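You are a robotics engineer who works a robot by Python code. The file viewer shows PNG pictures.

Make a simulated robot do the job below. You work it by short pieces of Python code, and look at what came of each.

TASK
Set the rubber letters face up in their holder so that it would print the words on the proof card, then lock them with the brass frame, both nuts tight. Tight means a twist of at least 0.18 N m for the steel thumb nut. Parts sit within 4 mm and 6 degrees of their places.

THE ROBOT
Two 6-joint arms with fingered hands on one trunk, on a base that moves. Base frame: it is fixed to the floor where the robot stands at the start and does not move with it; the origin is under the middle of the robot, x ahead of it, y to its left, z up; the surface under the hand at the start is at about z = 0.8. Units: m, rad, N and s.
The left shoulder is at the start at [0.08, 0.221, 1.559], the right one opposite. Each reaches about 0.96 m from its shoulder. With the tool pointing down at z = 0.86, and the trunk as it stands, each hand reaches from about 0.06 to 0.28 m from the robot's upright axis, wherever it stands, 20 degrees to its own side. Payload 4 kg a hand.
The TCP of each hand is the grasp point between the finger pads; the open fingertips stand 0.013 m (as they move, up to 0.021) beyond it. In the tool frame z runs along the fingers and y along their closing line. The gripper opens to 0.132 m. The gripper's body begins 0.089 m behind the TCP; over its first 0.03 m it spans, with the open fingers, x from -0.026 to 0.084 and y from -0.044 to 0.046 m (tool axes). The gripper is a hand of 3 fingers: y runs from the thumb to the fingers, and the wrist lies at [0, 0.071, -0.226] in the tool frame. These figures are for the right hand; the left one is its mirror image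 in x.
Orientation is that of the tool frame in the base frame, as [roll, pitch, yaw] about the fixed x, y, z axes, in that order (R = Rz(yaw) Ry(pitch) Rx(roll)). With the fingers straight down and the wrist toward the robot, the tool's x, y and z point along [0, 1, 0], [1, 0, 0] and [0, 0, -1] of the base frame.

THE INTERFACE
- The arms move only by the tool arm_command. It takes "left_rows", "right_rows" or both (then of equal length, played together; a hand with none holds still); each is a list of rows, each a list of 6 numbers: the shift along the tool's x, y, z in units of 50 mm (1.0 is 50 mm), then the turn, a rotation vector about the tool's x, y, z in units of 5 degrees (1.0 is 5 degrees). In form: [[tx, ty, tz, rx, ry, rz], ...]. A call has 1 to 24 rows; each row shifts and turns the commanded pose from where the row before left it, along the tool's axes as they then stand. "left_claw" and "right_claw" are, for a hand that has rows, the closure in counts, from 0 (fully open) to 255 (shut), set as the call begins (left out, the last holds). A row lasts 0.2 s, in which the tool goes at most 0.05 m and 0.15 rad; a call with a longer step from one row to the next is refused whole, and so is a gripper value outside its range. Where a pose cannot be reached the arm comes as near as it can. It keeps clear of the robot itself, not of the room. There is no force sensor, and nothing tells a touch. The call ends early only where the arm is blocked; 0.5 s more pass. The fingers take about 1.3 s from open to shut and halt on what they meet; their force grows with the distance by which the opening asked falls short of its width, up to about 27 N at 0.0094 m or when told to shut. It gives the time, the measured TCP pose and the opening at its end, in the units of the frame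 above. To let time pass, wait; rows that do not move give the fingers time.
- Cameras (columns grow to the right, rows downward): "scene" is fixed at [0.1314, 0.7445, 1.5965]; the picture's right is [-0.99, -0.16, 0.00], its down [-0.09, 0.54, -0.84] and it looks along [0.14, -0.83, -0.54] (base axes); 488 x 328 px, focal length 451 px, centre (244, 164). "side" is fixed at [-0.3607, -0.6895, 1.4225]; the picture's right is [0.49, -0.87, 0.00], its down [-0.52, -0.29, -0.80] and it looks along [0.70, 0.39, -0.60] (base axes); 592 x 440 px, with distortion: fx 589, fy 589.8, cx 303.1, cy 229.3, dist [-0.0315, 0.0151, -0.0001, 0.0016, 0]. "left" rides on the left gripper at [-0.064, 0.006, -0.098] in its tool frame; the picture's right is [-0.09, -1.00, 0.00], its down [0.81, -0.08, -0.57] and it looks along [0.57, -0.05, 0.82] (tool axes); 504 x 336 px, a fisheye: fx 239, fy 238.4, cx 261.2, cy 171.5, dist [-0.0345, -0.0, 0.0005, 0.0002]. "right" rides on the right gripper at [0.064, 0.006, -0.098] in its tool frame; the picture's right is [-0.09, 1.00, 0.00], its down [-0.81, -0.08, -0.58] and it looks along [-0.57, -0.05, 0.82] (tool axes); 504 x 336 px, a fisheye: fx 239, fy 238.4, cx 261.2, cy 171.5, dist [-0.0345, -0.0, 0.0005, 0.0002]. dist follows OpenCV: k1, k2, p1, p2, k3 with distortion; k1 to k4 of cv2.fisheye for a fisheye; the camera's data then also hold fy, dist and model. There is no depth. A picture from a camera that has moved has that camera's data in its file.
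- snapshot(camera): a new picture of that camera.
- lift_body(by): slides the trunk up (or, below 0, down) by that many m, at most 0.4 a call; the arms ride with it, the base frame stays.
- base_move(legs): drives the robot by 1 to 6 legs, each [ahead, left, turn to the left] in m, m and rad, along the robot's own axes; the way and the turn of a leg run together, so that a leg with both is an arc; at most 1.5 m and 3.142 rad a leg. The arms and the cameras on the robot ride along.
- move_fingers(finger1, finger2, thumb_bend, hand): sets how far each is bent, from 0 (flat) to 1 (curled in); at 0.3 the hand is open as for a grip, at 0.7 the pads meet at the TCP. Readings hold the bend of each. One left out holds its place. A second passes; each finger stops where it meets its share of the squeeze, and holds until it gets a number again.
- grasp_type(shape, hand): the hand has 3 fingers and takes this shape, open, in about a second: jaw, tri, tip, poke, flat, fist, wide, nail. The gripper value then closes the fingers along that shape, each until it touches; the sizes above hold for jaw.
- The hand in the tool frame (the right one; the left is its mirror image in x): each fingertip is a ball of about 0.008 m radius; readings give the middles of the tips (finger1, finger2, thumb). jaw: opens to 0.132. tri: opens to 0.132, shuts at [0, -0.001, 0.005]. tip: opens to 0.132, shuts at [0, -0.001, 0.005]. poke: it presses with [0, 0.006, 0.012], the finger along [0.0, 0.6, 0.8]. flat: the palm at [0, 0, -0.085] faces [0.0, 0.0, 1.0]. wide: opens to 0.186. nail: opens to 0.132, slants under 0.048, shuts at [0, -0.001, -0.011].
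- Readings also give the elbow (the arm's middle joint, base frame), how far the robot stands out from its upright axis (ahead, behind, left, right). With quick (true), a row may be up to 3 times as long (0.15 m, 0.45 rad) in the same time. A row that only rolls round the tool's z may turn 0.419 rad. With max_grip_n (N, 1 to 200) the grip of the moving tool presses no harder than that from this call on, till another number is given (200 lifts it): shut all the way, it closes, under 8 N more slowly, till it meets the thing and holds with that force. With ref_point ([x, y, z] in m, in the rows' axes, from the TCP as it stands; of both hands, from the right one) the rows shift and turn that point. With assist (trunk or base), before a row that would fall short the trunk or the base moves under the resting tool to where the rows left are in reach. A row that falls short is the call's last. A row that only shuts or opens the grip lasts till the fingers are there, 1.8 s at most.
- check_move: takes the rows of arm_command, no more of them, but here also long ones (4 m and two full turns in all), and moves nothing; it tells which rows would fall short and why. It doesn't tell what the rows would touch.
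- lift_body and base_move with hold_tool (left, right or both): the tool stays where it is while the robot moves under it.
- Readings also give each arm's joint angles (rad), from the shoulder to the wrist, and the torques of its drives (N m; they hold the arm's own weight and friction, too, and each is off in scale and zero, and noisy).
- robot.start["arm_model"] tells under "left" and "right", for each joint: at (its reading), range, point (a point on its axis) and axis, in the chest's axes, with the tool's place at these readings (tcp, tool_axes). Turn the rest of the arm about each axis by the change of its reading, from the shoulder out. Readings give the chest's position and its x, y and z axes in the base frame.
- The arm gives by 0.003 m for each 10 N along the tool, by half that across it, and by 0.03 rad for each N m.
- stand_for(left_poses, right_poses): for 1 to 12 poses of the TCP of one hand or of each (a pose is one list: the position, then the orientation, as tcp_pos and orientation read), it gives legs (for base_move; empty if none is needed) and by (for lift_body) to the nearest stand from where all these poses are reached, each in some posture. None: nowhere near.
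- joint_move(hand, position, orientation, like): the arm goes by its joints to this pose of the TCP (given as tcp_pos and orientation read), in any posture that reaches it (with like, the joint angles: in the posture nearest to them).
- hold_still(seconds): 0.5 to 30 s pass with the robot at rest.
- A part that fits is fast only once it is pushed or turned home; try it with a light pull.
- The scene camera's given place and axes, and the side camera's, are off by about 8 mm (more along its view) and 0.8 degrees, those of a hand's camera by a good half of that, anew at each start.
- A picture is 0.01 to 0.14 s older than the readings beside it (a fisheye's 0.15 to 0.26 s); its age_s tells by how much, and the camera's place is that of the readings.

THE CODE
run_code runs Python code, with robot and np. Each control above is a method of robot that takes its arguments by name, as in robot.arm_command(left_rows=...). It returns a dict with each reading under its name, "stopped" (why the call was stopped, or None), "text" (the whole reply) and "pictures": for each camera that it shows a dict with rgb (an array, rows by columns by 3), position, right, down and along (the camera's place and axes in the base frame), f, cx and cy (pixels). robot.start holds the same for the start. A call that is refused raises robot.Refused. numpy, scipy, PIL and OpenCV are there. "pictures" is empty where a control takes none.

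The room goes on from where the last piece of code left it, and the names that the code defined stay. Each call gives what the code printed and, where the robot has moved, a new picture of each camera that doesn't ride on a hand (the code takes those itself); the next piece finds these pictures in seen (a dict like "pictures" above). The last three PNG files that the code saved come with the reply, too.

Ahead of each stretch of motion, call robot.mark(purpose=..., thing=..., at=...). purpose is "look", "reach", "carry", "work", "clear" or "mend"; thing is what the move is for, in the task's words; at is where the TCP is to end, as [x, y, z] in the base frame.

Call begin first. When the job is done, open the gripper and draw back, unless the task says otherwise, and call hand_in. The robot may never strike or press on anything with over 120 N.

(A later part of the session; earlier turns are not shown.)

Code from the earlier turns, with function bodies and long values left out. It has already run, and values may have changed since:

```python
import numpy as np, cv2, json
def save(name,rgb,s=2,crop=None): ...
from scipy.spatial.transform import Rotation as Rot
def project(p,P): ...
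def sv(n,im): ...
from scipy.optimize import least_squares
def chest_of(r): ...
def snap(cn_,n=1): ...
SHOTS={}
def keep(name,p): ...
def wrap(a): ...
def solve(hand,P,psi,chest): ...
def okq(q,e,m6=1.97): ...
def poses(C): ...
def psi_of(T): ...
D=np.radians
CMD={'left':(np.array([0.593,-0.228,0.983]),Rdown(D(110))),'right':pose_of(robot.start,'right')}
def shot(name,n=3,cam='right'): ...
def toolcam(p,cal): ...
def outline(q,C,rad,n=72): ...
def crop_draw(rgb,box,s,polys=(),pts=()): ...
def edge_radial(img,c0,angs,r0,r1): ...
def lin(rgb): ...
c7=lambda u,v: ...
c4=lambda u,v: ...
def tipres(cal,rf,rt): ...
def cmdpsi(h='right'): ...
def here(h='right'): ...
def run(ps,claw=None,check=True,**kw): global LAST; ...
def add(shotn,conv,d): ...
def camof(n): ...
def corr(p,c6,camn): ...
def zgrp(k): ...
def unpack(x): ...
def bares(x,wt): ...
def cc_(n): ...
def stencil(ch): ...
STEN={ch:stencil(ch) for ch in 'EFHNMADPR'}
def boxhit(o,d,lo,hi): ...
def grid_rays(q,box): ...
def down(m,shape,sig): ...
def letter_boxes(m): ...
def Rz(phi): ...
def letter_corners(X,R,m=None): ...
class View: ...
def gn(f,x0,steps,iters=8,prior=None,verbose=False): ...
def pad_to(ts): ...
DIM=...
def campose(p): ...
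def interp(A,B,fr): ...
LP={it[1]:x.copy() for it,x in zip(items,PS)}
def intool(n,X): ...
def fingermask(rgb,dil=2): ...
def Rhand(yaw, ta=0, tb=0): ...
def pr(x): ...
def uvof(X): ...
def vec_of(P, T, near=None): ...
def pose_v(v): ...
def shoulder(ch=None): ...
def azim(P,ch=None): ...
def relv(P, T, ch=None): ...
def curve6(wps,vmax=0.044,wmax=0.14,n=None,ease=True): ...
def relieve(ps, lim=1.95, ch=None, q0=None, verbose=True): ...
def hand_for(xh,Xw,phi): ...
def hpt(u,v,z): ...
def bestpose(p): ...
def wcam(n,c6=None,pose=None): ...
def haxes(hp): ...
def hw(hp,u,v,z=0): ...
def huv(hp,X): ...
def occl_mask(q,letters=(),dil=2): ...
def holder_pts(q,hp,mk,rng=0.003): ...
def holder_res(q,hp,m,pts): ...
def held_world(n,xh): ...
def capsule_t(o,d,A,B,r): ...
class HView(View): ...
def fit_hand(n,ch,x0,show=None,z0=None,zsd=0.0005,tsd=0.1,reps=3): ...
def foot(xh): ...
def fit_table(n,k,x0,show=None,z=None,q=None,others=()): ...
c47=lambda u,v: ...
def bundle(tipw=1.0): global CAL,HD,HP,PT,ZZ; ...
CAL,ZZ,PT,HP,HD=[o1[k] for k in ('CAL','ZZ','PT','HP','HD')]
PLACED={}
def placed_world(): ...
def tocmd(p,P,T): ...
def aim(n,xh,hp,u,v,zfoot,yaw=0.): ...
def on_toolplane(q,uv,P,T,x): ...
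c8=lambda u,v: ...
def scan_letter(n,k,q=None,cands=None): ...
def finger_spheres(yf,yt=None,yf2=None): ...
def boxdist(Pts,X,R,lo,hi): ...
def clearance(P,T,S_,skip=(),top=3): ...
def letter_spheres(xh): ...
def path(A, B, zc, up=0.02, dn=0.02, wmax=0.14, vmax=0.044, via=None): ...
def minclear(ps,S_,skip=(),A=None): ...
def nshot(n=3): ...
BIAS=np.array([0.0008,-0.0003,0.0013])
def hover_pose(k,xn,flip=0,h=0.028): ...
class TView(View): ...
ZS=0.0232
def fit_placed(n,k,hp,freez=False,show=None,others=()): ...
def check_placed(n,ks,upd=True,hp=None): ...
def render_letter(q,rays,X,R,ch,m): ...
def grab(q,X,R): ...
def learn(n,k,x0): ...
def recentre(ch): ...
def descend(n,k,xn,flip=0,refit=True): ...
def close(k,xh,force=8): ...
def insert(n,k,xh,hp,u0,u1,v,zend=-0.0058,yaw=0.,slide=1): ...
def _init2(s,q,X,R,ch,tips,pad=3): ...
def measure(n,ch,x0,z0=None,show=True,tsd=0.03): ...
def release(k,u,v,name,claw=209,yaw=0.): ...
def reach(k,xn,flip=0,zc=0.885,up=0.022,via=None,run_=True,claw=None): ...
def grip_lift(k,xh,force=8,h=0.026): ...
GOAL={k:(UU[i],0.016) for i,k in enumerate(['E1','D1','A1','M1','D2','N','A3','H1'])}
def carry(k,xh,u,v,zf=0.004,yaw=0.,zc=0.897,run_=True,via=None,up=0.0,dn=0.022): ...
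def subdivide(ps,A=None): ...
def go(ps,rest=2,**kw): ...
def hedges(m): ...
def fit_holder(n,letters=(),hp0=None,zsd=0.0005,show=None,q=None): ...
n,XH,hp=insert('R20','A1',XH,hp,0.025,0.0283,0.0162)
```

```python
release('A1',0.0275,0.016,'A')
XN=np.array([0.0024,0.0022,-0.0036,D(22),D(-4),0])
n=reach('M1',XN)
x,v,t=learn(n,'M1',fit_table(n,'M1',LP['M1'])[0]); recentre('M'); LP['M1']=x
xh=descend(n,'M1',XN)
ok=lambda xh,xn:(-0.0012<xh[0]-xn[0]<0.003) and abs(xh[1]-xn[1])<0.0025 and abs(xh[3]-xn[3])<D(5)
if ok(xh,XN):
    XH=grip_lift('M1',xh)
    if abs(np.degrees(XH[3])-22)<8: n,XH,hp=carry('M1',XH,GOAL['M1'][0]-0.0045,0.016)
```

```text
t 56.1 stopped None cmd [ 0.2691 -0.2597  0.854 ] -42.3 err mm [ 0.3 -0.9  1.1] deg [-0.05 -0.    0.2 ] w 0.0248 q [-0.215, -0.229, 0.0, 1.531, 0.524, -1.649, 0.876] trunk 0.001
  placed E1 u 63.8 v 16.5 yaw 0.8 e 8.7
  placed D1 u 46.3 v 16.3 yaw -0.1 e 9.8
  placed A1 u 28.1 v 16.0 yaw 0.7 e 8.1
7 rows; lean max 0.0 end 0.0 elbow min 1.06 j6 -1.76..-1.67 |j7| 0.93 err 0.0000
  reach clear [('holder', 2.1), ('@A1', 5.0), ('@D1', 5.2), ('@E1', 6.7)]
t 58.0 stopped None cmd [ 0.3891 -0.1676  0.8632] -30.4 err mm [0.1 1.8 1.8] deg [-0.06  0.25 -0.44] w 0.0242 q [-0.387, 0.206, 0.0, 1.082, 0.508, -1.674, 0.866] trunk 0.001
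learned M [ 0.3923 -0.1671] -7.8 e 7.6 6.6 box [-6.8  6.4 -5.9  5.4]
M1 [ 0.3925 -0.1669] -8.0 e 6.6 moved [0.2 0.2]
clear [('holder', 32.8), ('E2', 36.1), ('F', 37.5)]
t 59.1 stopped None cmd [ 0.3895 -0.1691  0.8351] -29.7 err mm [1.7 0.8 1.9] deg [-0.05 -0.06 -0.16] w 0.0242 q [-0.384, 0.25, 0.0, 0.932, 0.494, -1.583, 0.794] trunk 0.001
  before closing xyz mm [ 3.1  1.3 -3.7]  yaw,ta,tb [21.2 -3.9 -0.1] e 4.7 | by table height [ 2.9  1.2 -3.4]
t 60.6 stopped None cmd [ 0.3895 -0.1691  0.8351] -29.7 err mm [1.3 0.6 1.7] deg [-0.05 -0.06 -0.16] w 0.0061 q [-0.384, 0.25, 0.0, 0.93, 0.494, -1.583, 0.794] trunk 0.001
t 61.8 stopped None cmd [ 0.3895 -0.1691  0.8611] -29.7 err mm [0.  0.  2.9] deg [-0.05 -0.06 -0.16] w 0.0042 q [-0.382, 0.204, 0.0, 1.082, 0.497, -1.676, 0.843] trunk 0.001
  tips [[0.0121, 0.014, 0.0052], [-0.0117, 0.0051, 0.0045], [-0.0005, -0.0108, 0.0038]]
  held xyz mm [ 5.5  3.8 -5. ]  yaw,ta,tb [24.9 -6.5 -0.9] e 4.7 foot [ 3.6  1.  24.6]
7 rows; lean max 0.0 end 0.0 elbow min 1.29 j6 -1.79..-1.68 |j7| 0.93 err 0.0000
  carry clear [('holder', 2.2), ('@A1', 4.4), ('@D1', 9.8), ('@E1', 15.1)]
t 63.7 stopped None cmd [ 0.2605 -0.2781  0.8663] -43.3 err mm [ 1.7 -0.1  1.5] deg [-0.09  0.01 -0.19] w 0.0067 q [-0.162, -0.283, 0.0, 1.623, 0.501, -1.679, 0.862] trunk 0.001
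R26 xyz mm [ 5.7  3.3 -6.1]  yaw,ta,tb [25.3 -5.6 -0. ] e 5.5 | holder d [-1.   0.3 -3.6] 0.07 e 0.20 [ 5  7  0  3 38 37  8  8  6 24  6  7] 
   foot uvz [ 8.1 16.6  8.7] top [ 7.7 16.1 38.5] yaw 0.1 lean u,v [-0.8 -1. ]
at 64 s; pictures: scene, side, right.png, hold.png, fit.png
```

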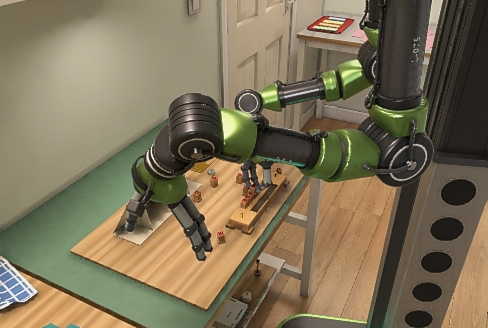

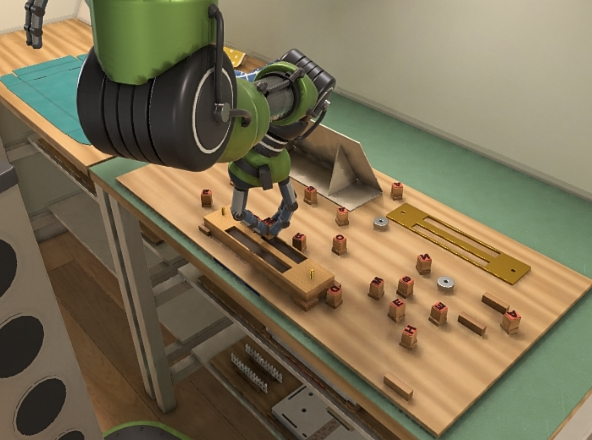

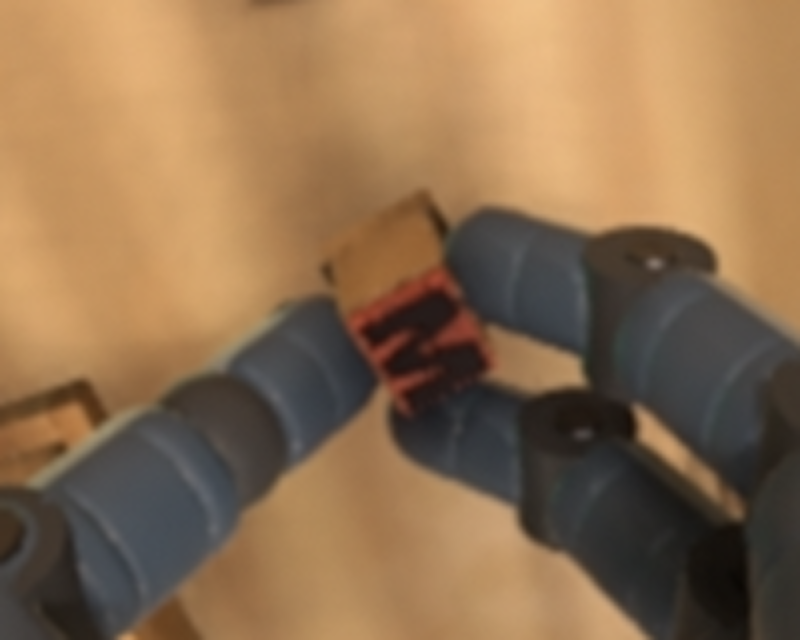

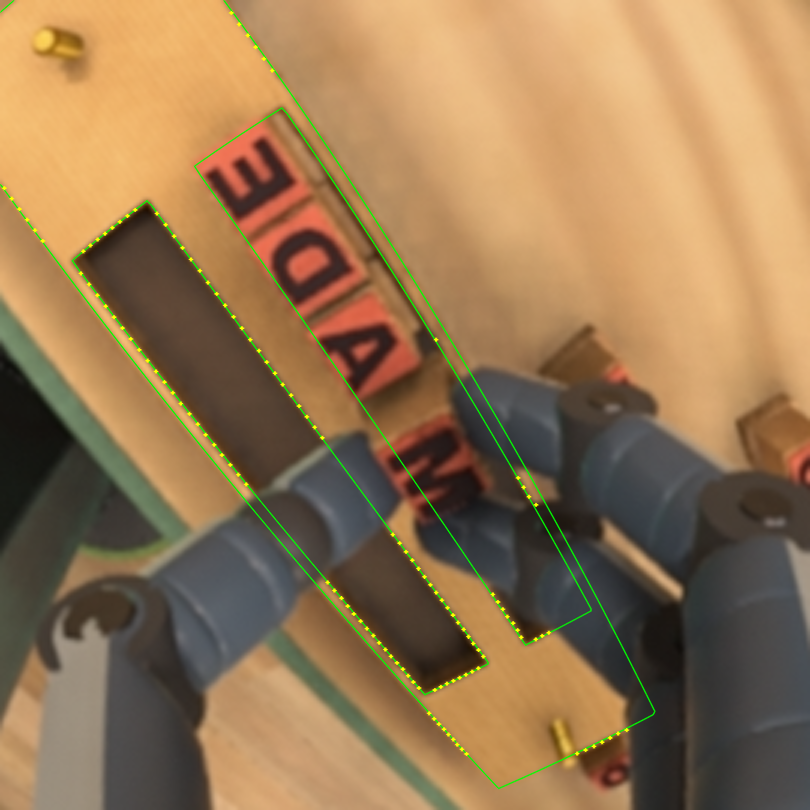

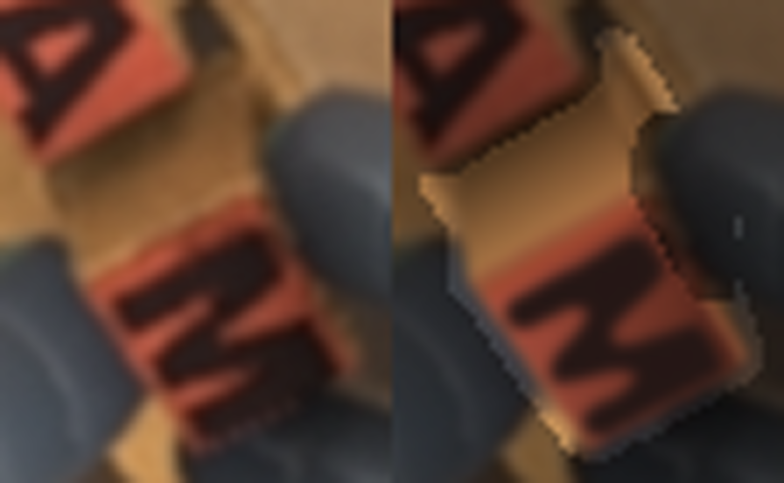

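```python
LAST=robot.hold_still(seconds=0.5)
_go=go
def go(ps,rest=2,**kw): return _go(ps,rest=rest+1 if rest else 0,**kw)
n=nshot(); XH,hp=measure(n,'M',XH,show=False)
n,XH,hp=insert(n,'M1',XH,hp,0.0072,0.0108,0.0164)
```

```text
R27 xyz mm [ 6.1  3.3 -6.8]  yaw,ta,tb [24.9 -6.  -0. ] e 5.4 | holder d [-0.8  0.4 -1.6] -0.01 e 0.18 [ 3  7  0  3 37 37  8  8  5 24  6  7] 
   foot uvz [ 8.3 16.2  7.3] top [ 8.  15.9 37.1] yaw -0.1 lean u,v [-0.7 -0.6]
t 65.7 stopped None cmd [ 0.2618 -0.2757  0.8533] -43.1 err mm [0.2 0.5 2.1] deg [ 0.12  0.05 -0.28] w 0.0067 q [-0.173, -0.255, 0.0, 1.557, 0.503, -1.656, 0.862] trunk 0.001
R28 xyz mm [ 6.7  3.5 -7.8]  yaw,ta,tb [24.7 -4.5  0.2] e 5.9 | holder d [-0.2 -0.5 -0.1] 0.08 e 0.20 [ 4 13  0  5 39 38  8  8  5 20  6  5] 
   foot uvz [10.8 17.  -5.4] top [10.5 16.3 24.4] yaw -0.3 lean u,v [-0.5 -1.2]
at 66 s; pictures: scene, side, hold.png, fit.png
```

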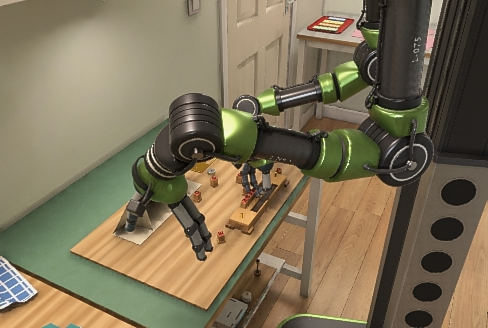

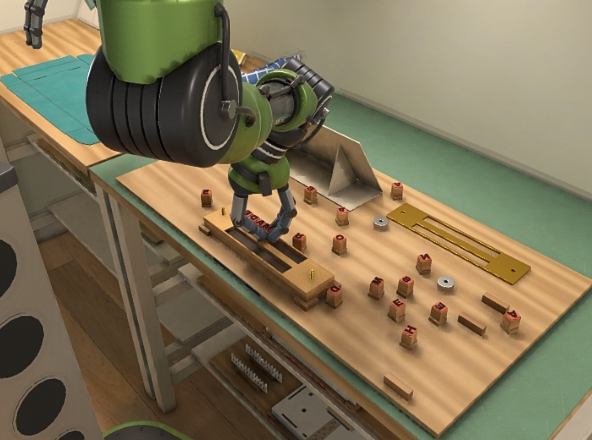

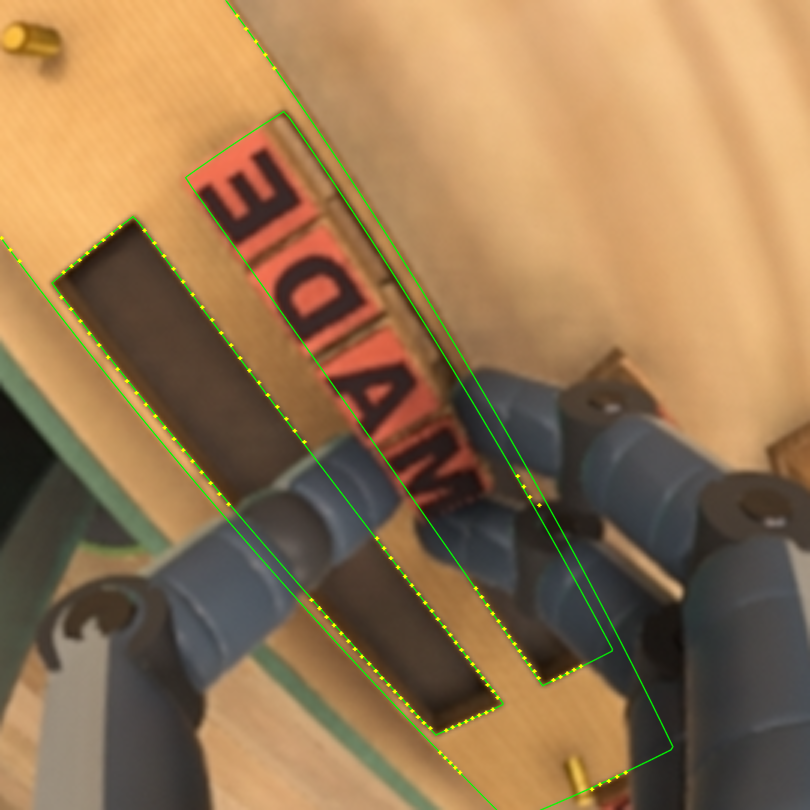

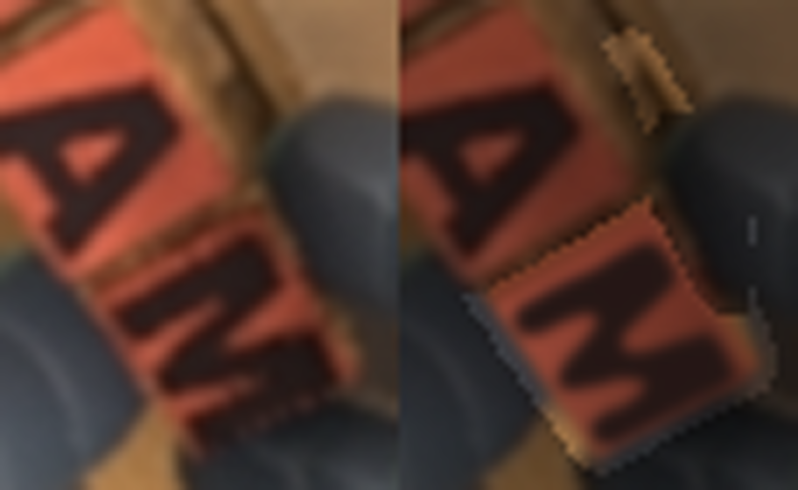

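```python
XC=np.array([0.0022,0.0012,-0.0036,D(112.5),0,D(4)])
print(np.round(Rhand(*XC[3:])[:,2],3),np.round(Rhand(*XN[3:])[:,2],3))
x,e=fit_table('R11','D2',LP['D2']); print(x,np.degrees(x[2]),e,LP['D2'],np.round(huv(HP,np.r_[x[:2],0.84])*1000,1))
x=LP['D2']; P,T=hand_for(XC,np.r_[x[:2],ZZ['g']],x[2]); v=relv(P,T); print(np.degrees(v[3:]),np.degrees(v[3]-azim(P)),solve('right',P,v[3],chest_of(LAST))[0].round(2))
for yf in (0.020,0.0215): print(clearance(P,T,finger_spheres(yf),top=4))
PLACED['M1']=(0.0105,0.0163,ZS,0)
for u in (-0.034,-0.038):
    P,T=hand_for(XC+[0,0,-0.002,0,0,0],hw(HP,u,0.016,0.024),HP[3]); print(u,clearance(P,T,finger_spheres(0.020),top=4),solve('right',P,relv(P,T)[3],chest_of(LAST))[0].round(2))
del PLACED['M1']
release('M1',0.0105,0.0163,'M',claw=205)
ps=reach('D2',XC,run_=False)
```

```text
[ 0.027  0.064 -0.998] [ 0.026  0.065 -0.998]
[ 0.20989031 -0.42387505  1.37612554] 78.8461857289595 7.945849791280461 [ 0.21037468 -0.42159062  1.33026475] [-151.7    7.6    0.5]
[-36.28144422  -3.69551813   1.53073373] -16.512543640818482 [ 0.42 -0.24  0.    1.46  0.15 -1.91  0.21]
[('D2', 3.2), ('holder', 4.4), ('M2', 17.3), ('stud-1', 25.1)]
[('holder', 4.0), ('D2', 4.5), ('M2', 16.3), ('stud-1', 25.3)]
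-0.034 [('@M1', -1.7), ('holder', 3.5), ('@A1', 11.7), ('R', 19.1)] [ 0.03 -0.46  0.    1.69  0.71 -0.88  1.88]
-0.038 [('@M1', 0.7), ('holder', 3.5), ('@A1', 15.2), ('R', 19.0)] [ 0.06 -0.47  0.    1.69  0.72 -0.89  1.86]
t 67.2 stopped None cmd [ 0.2618 -0.2757  0.8533] -43.1 err mm [0.1 0.5 1.7] deg [ 0.19  0.13 -0.27] w 0.0267 q [-0.173, -0.255, 0.0, 1.555, 0.503, -1.656, 0.86] trunk 0.001
  placed D1 u 46.0 v 16.3 yaw 0.5 e 7.7
  placed A1 u 28.2 v 16.0 yaw -0.9 e 9.6
  placed M1 u 10.4 v 16.5 yaw -2.4 e 11.1
7 rows; lean max 0.0 end 0.0 elbow min 1.57 j6 -1.95..-1.67 |j7| 0.88 err 0.0000
  reach clear [('holder', 1.1), ('@M1', 2.8), ('@A1', 8.4), ('D2', 13.0)]
at 67 s; pictures: scene, side, placed.png
```

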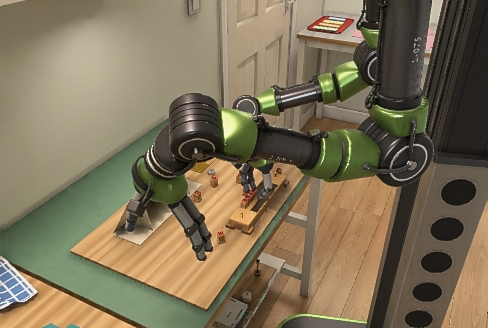

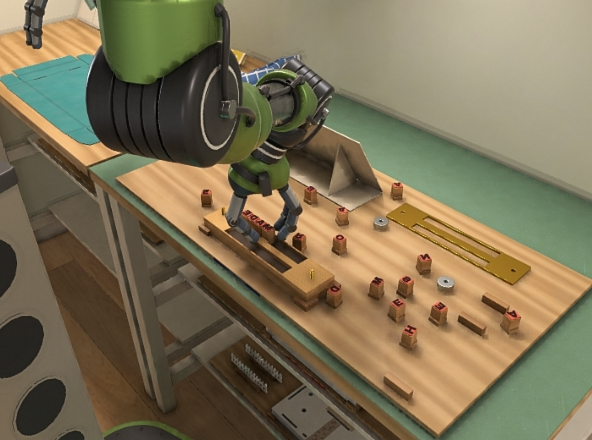

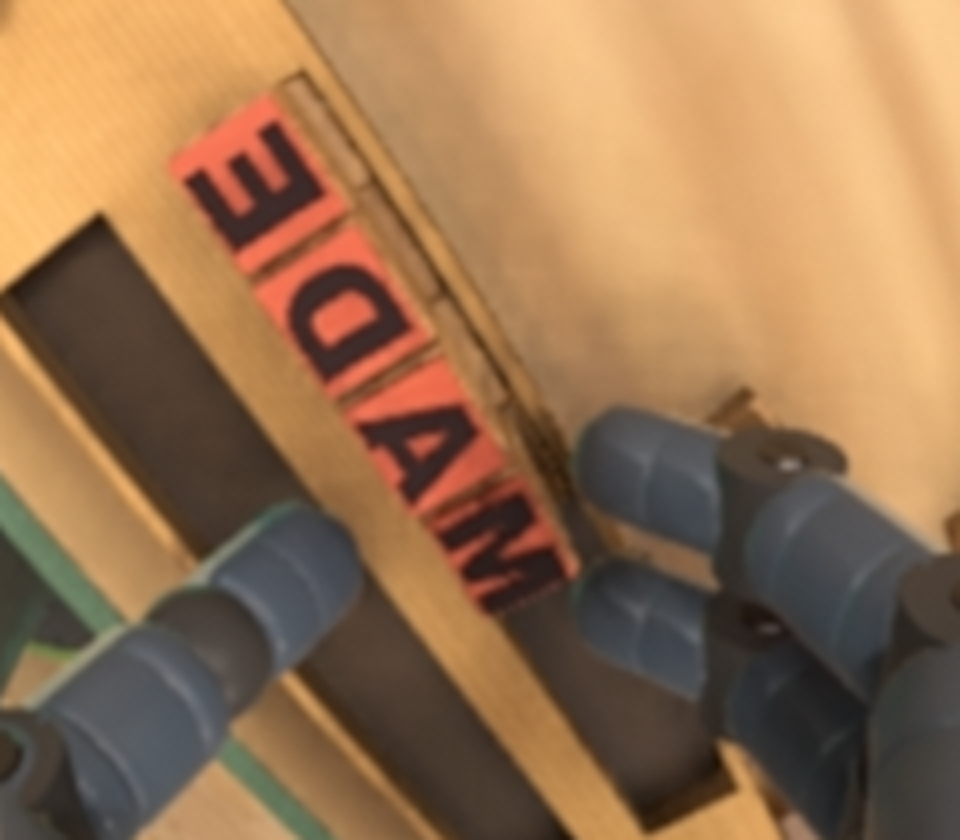

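```python
n=reach('D2',XC)
x,e=fit_table(n,'D2',LP['D2'],'fit.png'); print(x,np.degrees(x[2]),e); LP['D2']=x
hp,eh,cnt=fit_holder(n,placed_world(),zsd=0.0003); print(np.round(huv(HP,hp[:3])*1000,1),cnt,np.round(huv(hp,np.r_[x[:2],0.84])*1000,1))
P,T=hand_for(XC,np.r_[x[:2],ZZ['g']],x[2]); print(clearance(P,T,finger_spheres(0.021),top=4))
```

```text
7 rows; lean max 0.0 end 0.0 elbow min 1.57 j6 -1.95..-1.67 |j7| 0.88 err 0.0000
  reach clear [('holder', 1.1), ('@M1', 2.8), ('@A1', 8.4), ('D2', 13.0)]
t 69.3 stopped None cmd [ 0.2076 -0.4224  0.8632] -36.3 err mm [-1.9  0.6  1.6] deg [-0.06  0.18 -0.31] w 0.0261 q [0.424, -0.332, 0.0, 1.642, 0.155, -1.927, 0.209] trunk 0.001
[ 0.20946025 -0.42371443  1.35885046] 77.85639607630536 6.829922633230603
[-1.7  0.4 -0.4] [ 1  4  0  8  7 12  0  8 15 15  0 17] [-150.1    6.7    0.9]
[('D2', 4.1), ('holder', 7.2), ('M2', 16.1), ('stud-1', 28.1)]
at 69 s; pictures: scene, side, right.png, fit.png
```

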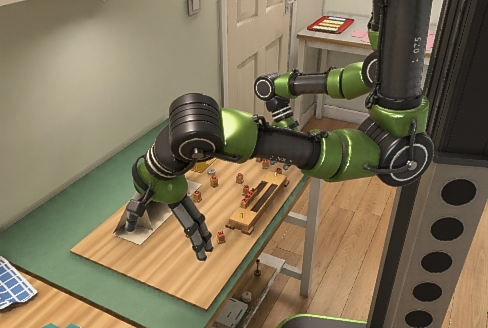

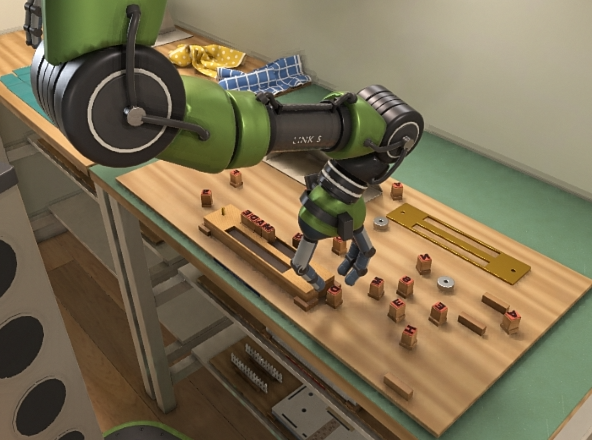

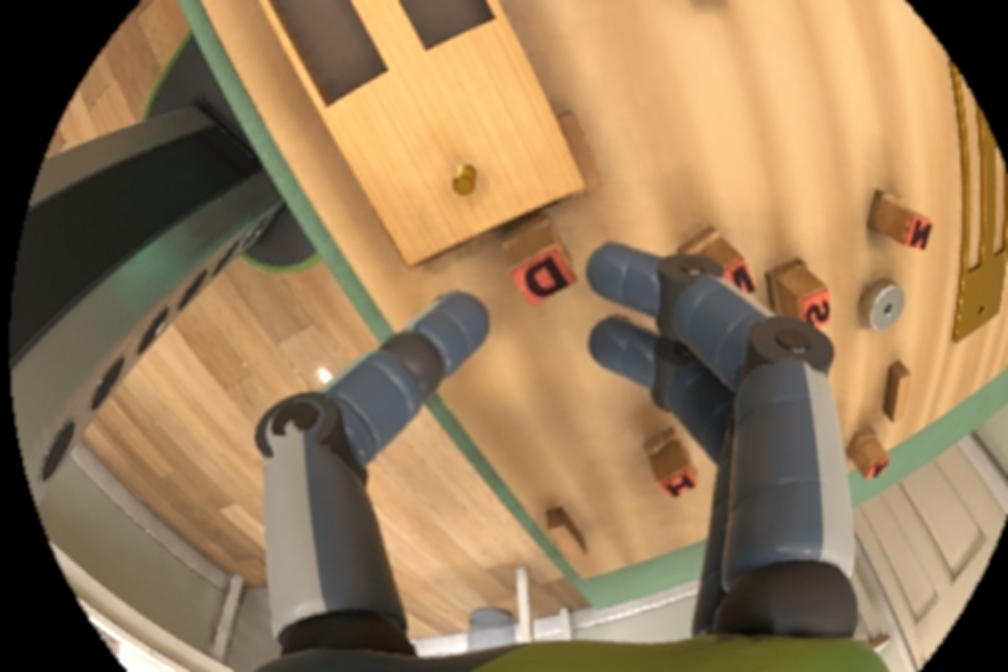

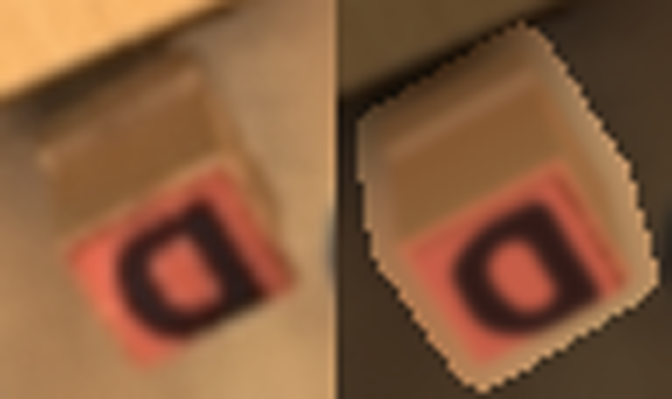

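```python
xh=descend(n,'D2',XC)
if ok(xh,XC): XH=grip_lift('D2',xh)
```

```text
D2 [ 0.2095 -0.4237] 78.0 e 6.7 moved [ 0. -0.]
clear [('holder', 7.5), ('M2', 16.7), ('stud-1', 28.0)]
t 70.6 stopped None cmd [ 0.2092 -0.4255  0.8346] -34.3 err mm [-1.2  0.4  1.8] deg [-0.09  0.33 -0.28] w 0.0261 q [0.426, -0.293, 0.0, 1.524, 0.127, -1.852, 0.162] trunk 0.001
  before closing xyz mm [ 3.6  1.3 -4.7]  yaw,ta,tb [111.4   0.4   3.9] e 4.7 | by table height [ 3.1  1.4 -3.9]
t 72.1 stopped None cmd [ 0.2092 -0.4255  0.8346] -34.3 err mm [-1.5  0.2  1.5] deg [-0.09  0.33 -0.28] w 0.0095 q [0.428, -0.293, 0.0, 1.522, 0.127, -1.852, 0.161] trunk 0.001
t 73.3 stopped None cmd [ 0.2092 -0.4255  0.8606] -34.3 err mm [-0.4  1.   0.8] deg [-0.09  0.33 -0.28] w 0.0093 q [0.426, -0.318, 0.0, 1.623, 0.131, -1.927, 0.171] trunk 0.001
  tips [[0.0126, 0.0141, 0.0062], [-0.0116, 0.0043, 0.0036], [-0.0002, -0.0161, 0.0024]]
  held xyz mm [ 4.4  3.  -6. ]  yaw,ta,tb [114.8   0.4   7.4] e 4.6 foot [ 2.9 -0.5 23.5]
at 73 s; pictures: scene, side, fit.png, right.png
```

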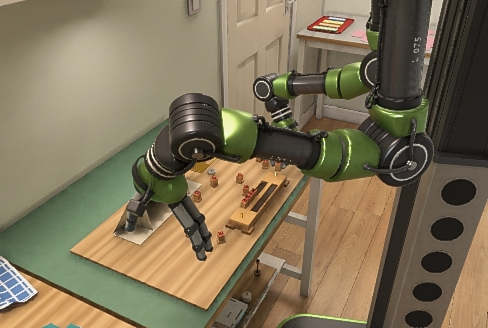

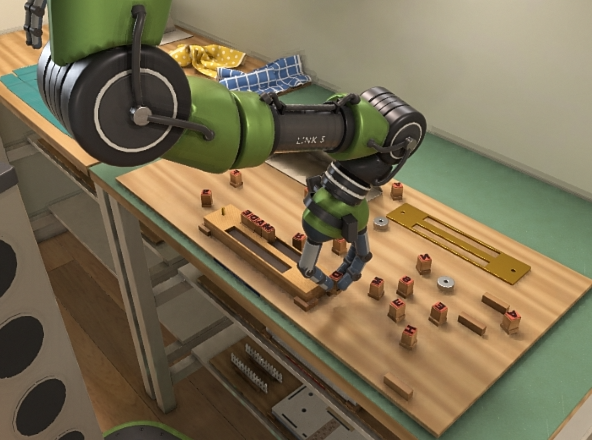

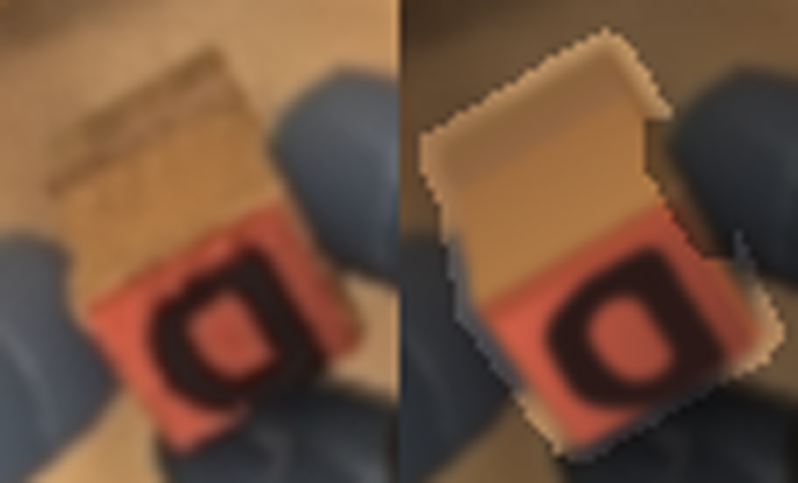

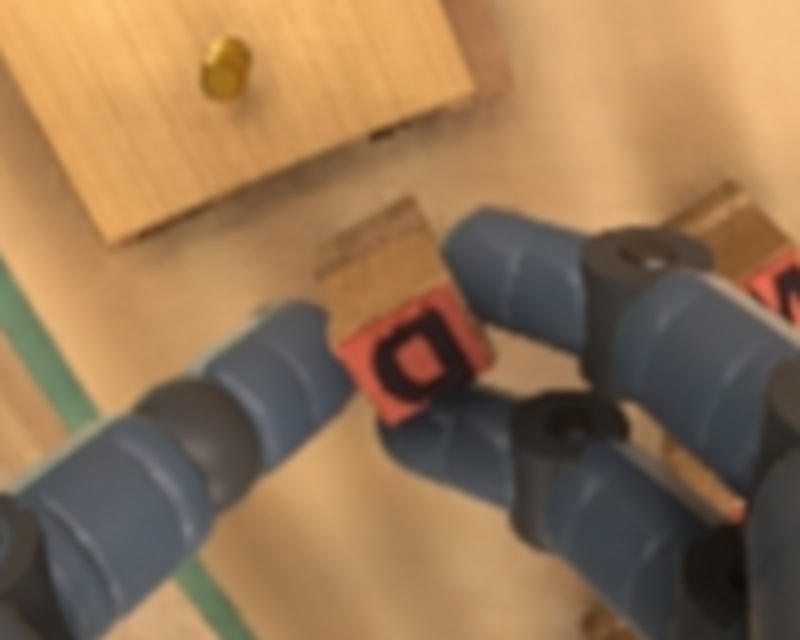

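```python
n,XH,hp=carry('D2',XH,-0.0400,0.016,zf=0.002)
for z0 in (-0.0045,-0.0065):
    x_,e=fit_hand(n,'D',XH,z0=z0,zsd=0.00003,tsd=0.03); X,R=held_world(n,x_); print(pr(x_),round(e,2),np.round(huv(hp,X+R@np.array([0,0,-DIM['H']]))*1000,1))
```

```text
15 rows; lean max 0.8 end 0.0 elbow min 1.72 j6 -1.95..-0.84 |j7| 2.22 err 0.0000
  carry clear [('holder', 0.2), ('@M1', 4.3), ('@A1', 18.7), ('stud-1', 20.9)]
Traceback (most recent call last):
  File "code54", line 2, in <module>
    n,XH,hp=carry('D2',XH,-0.0400,0.016,zf=0.002)
            ~~~~~^^^^^^^^^^^^^^^^^^^^^^^^^^^^^^^^
  File "code45", line 8, in carry
    assert mc[0][1]>1.5
           ^^^^^^^^^^^^
AssertionError
at 73 s; pictures: none, as the robot has not moved
```

```python
n,XH,hp=carry('D2',XH,-0.0400,0.016,zf=0.0036)
for z0 in (-0.0045,-0.0065):
    x_,e=fit_hand(n,'D',XH,z0=z0,zsd=0.00003,tsd=0.03); X,R=held_world(n,x_); print(pr(x_),round(e,2),np.round(huv(hp,X+R@np.array([0,0,-DIM['H']]))*1000,1))
```

```text
15 rows; lean max 0.8 end 0.0 elbow min 1.72 j6 -1.95..-0.84 |j7| 2.22 err 0.0000
  carry clear [('holder', 1.8), ('@M1', 5.5), ('@A1', 19.5), ('stud-1', 20.9)]
t 77.0 stopped None cmd [ 0.2507 -0.3156  0.8651] -133.2 err mm [ 0.6 -1.2  2.4] deg [0.03 0.11 0.03] w 0.0096 q [-0.127, -0.468, 0.0, 1.747, 0.443, -0.843, 2.206] trunk 0.001
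R33 xyz mm [ 4.5  3.  -6.3]  yaw,ta,tb [114.    0.    7.5] e 5.0 | holder d [-1.5  0.2 -0.1] 0.14 e 0.19 [22  2  0  8  1 27  0  0 30  0  1 17] 
   foot uvz [-39.   16.1   5.2] top [-39.1  16.3  35. ] yaw -0.9 lean u,v [-0.1  0.3]
xyz mm [ 3.4  2.9 -4.5]  yaw,ta,tb [114.1   0.6   7.7] 5.2 [-38.6  15.4   3.3]
xyz mm [ 4.6  3.  -6.5]  yaw,ta,tb [114.4  -0.    7.4] 5.01 [-39.1  16.2   5.3]
at 77 s; pictures: scene, side, hold.png, fit.png
```

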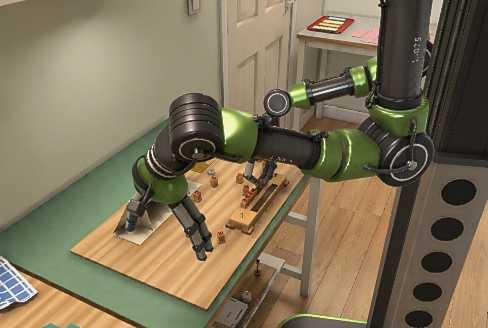

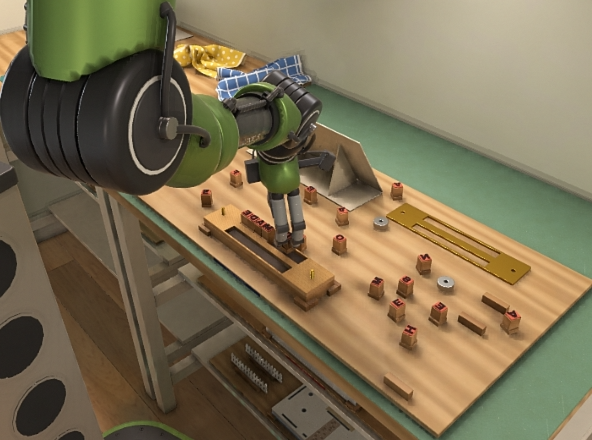

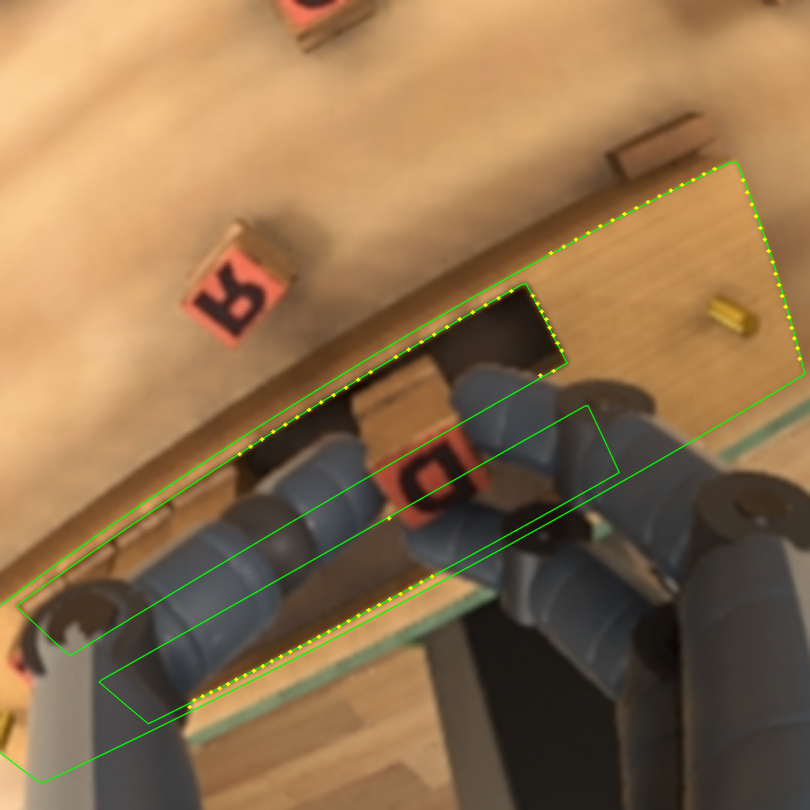

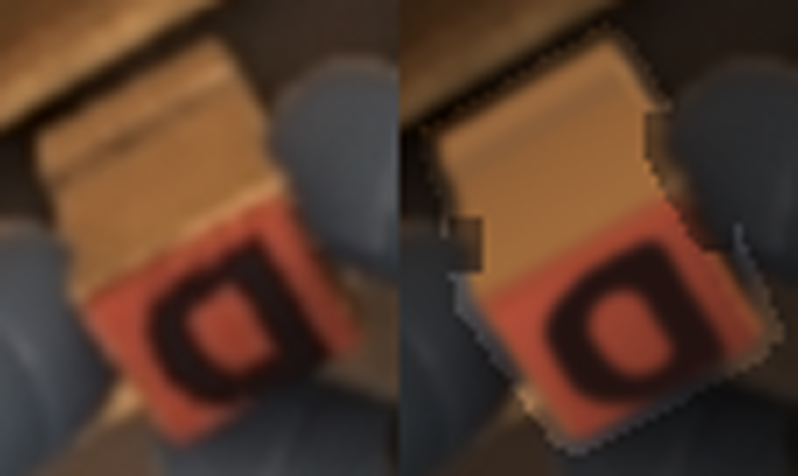

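```python
n,XH,hp=insert(n,'D2',XH,hp,-0.0398,-0.0398,0.0162,zend=-0.0052,slide=0)
```

```text
t 78.3 stopped None cmd [ 0.2503 -0.3164  0.8547] -132.3 err mm [0.3 1.8 3. ] deg [ 0.03 -0.07 -0.09] w 0.0098 q [-0.131, -0.463, 0.0, 1.712, 0.456, -0.815, 2.175] trunk 0.001
R34 xyz mm [ 4.4  3.1 -6.6]  yaw,ta,tb [114.3   2.5   7.5] e 4.7 | holder d [ 0.1 -0.4 -0.4] 0.1 e 0.22 [16  0  0  8  9 28  0  0 30  0  2 17] 
   foot uvz [-39.6  16.2  -4. ] top [-39.5  14.9  25.7] yaw 0.4 lean u,v [ 0.  -2.5]
at 78 s; pictures: scene, side, hold.png, fit.png
```

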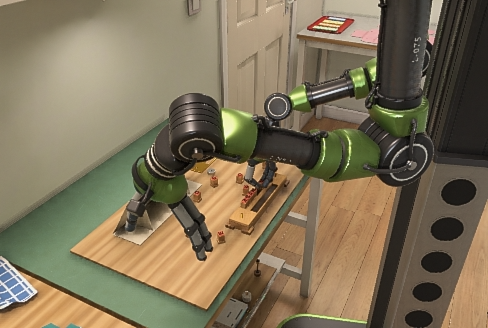

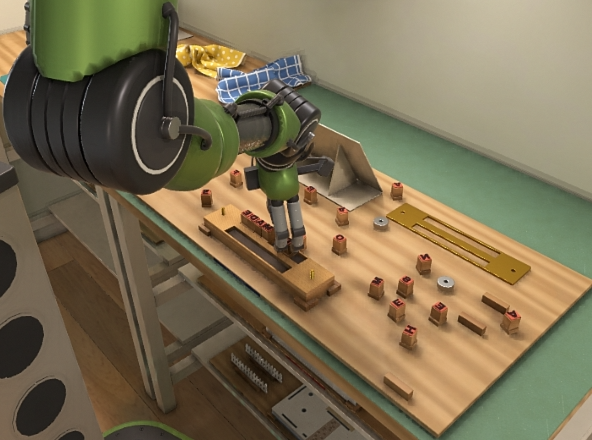

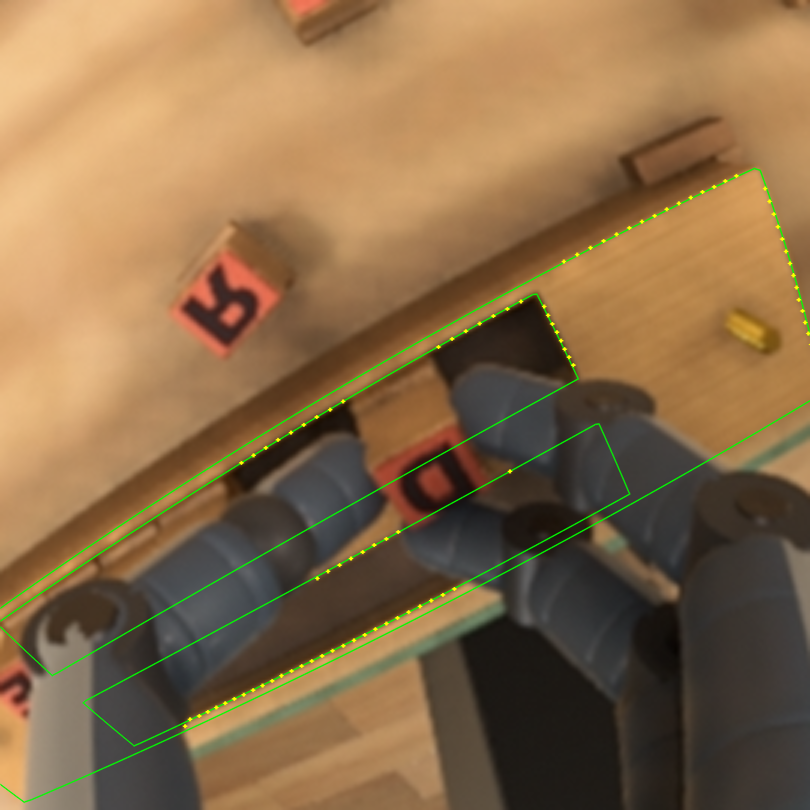

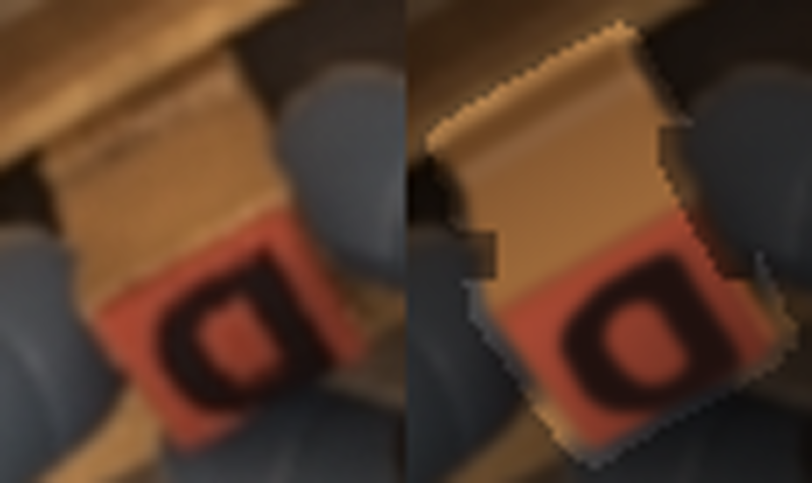

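```python
release('D2',-0.0395,0.016,'D',claw=211)
LP['N'][2]=wrap(LP['N'][2]+np.pi); STEN['N']=STEN['N'][::-1,::-1].copy()
XN=np.array([0.0028,0.0022,-0.0036,D(23),D(-5),0])
n=reach('N',XN,claw=None)
x,v,t=learn(n,'N',fit_table(n,'N',LP['N'])[0]); recentre('N'); LP['N']=x
xh=descend(n,'N',XN)
if ok(xh,XN): XH=grip_lift('N',xh)
```

```text
t 79.8 stopped None cmd [ 0.2503 -0.3164  0.8547] -132.3 err mm [ 0.4 -0.   1.7] deg [ 0.03 -0.07 -0.09] w 0.0212 q [-0.131, -0.463, 0.0, 1.712, 0.456, -0.815, 2.175] trunk 0.001
  placed D2 u -40.6 v 16.9 yaw -2.0 e 7.2
9 rows; lean max 0.0 end 0.0 elbow min 1.48 j6 -1.05..-0.84 |j7| 2.18 err 0.0000
  reach clear [('@M1', -1.4), ('holder', 1.9), ('@D2', 3.8), ('N', 13.2)]
Traceback (most recent call last):
  File "code57", line 5, in <module>
    n=reach('N',XN,claw=None)
  File "code43", line 31, in reach
    assert mc[0][1]>0.5
           ^^^^^^^^^^^^
AssertionError
at 80 s; pictures: scene, side, placed.png
```

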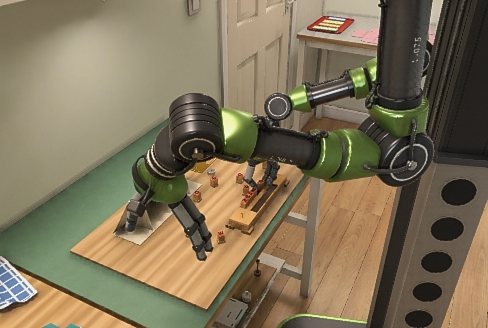

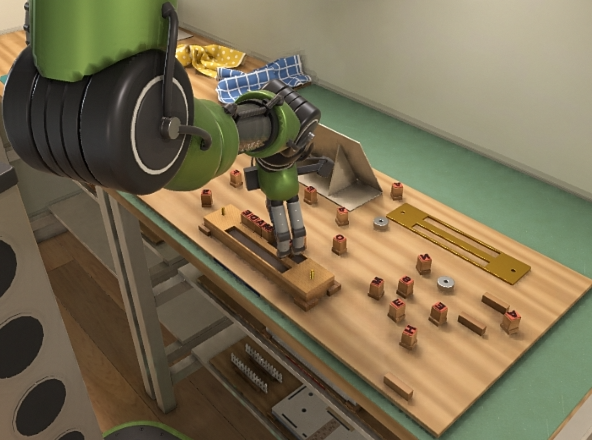

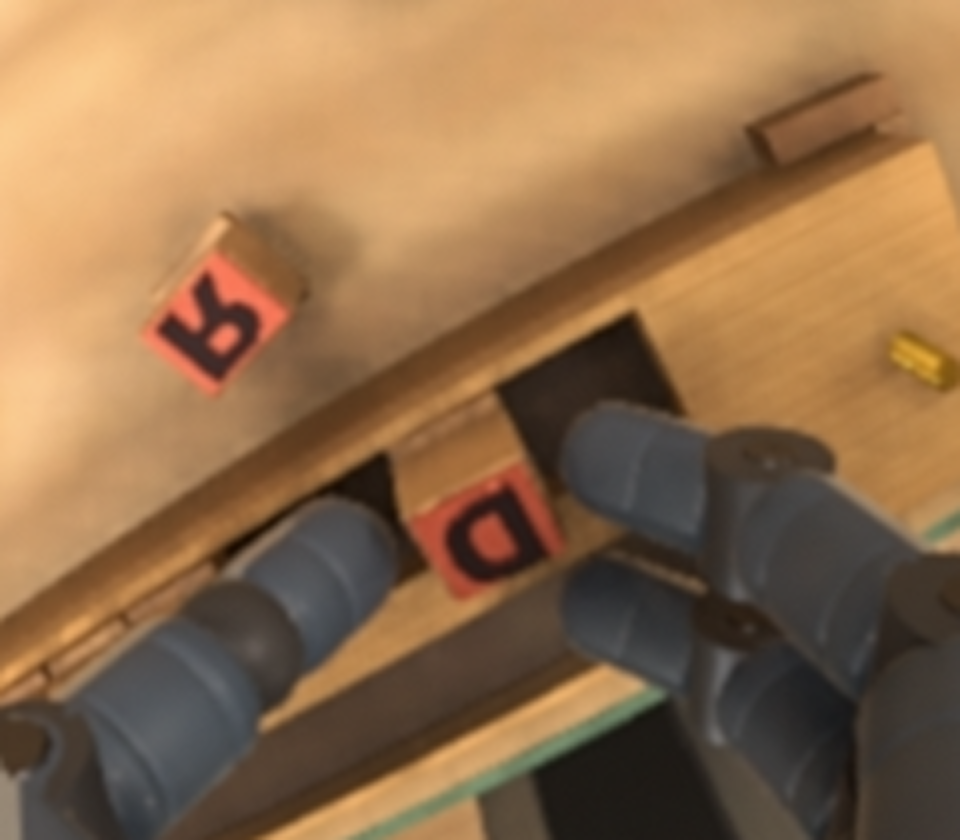

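```python
def now_spheres(): tp=np.abs(np.array(LAST['right_fingertips'])[:,1]); return finger_spheres(tp[0],tp[2],tp[1])
def minclear(ps,S_,skip=(),A=None):
    o={}; prev=A or CMD['right']
    for P,T in ps:
        for Pi,Ti in interp(prev,(P,T),[0.34,0.67,1]):
            for k,v in clearance(Pi+BIAS*[0,0,1],Ti,S_,skip,top=4): o[k]=min(o.get(k,1e9),v)
        prev=(P,T)
    return sorted(o.items(),key=lambda t:t[1])[:4]
def reach(k,xn,flip=0,zc=0.885,up=0.022,via=None,run_=True,claw=None,lim=0.3):
    ps=relieve(path(CMD['right'],hover_pose(k,xn,flip),zc,up=up,dn=0.006,via=via)); mc=minclear(ps,now_spheres()); print('  reach clear',mc)
    if not run_: return ps
    assert mc[0][1]>lim
    robot.mark(purpose='reach',thing='rubber letter '+k[0],at=[*LP[k][:2],0.837])
    go(ps,rest=2,claw=claw); n=nshot(); save('right.png',SHOTS[n]['rgb'],2); return n
n=reach('N',XN,lim=-0.5)
x,v,t=learn(n,'N',fit_table(n,'N',LP['N'])[0]); recentre('N'); LP['N']=x
xh=descend(n,'N',XN)
if ok(xh,XN): XH=grip_lift('N',xh)
```

```text
9 rows; lean max 0.0 end 0.0 elbow min 1.48 j6 -1.05..-0.84 |j7| 2.18 err 0.0000
  reach clear [('@M1', -0.8), ('holder', 3.2), ('@D2', 4.0), ('@A1', 13.9)]
Traceback (most recent call last):
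  File "code58", line 16, in <module>
    n=reach('N',XN,lim=-0.5)
  File "code58", line 13, in reach
    assert mc[0][1]>lim
           ^^^^^^^^^^^^
AssertionError
at 80 s; pictures: none, as the robot has not moved
```

```python
n=reach('N',XN,lim=-1.0)
x,v,t=learn(n,'N',fit_table(n,'N',LP['N'])[0]); recentre('N'); LP['N']=x
keep('side10',snap('side',4)); save('side.png',SHOTS['side10']['rgb'],8,(195,185,345,315))
xh=descend(n,'N',XN)
if ok(xh,XN): XH=grip_lift('N',xh)
```

```text
9 rows; lean max 0.0 end 0.0 elbow min 1.48 j6 -1.05..-0.84 |j7| 2.18 err 0.0000
  reach clear [('@M1', -0.8), ('holder', 3.2), ('@D2', 4.0), ('@A1', 13.9)]
t 82.3 stopped None cmd [ 0.3444 -0.5075  0.8631] -158.7 err mm [ 0.2 -0.5  3.1] deg [-0.05 -0.01  0.23] w 0.0212 q [0.543, -0.161, 0.0, 1.504, 0.557, -0.993, 1.984] trunk 0.001
learned N [ 0.3436 -0.5113] -136.8 e 7.5 7.4 box [-6.1  5.9 -5.8  6.2]
N [ 0.3438 -0.5113] -136.4 e 7.4 moved [0.2 0.1]
clear [('n2', 10.2), ('S', 15.0), ('M2', 48.2)]
t 83.5 stopped None cmd [ 0.3445 -0.5076  0.8336] -159.7 err mm [ 0.7 -0.5  2. ] deg [-0.26  0.1   0.21] w 0.0212 q [0.541, -0.129, 0.0, 1.382, 0.585, -0.906, 1.943] trunk 0.001
  before closing xyz mm [ 3.3  2.8 -4.1]  yaw,ta,tb [22.7 -5.   0.1] e 5.2 | by table height [ 3.4  2.8 -4.3]
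t 84.8 stopped None cmd [ 0.3445 -0.5076  0.8336] -159.7 err mm [ 0.4 -0.4  1.8] deg [-0.26  0.1   0.21] w 0.0066 q [0.541, -0.129, 0.0, 1.382, 0.585, -0.906, 1.944] trunk 0.001
t 86.0 stopped None cmd [ 0.3445 -0.5076  0.8596] -159.7 err mm [-0.4 -0.3  1.2] deg [-0.26  0.1   0.21] w 0.0065 q [0.539, -0.157, 0.0, 1.487, 0.555, -0.97, 1.995] trunk 0.001
  tips [[0.012, 0.0139, 0.0061], [-0.0113, 0.0068, 0.0043], [0.0001, -0.012, 0.0033]]
  held xyz mm [ 4.8  3.9 -6.5]  yaw,ta,tb [25.1 -8.  -1.5] e 5.3 foot [ 2.3  0.5 23.1]
at 86 s; pictures: scene, side, side.png, fit.png, right.png
```

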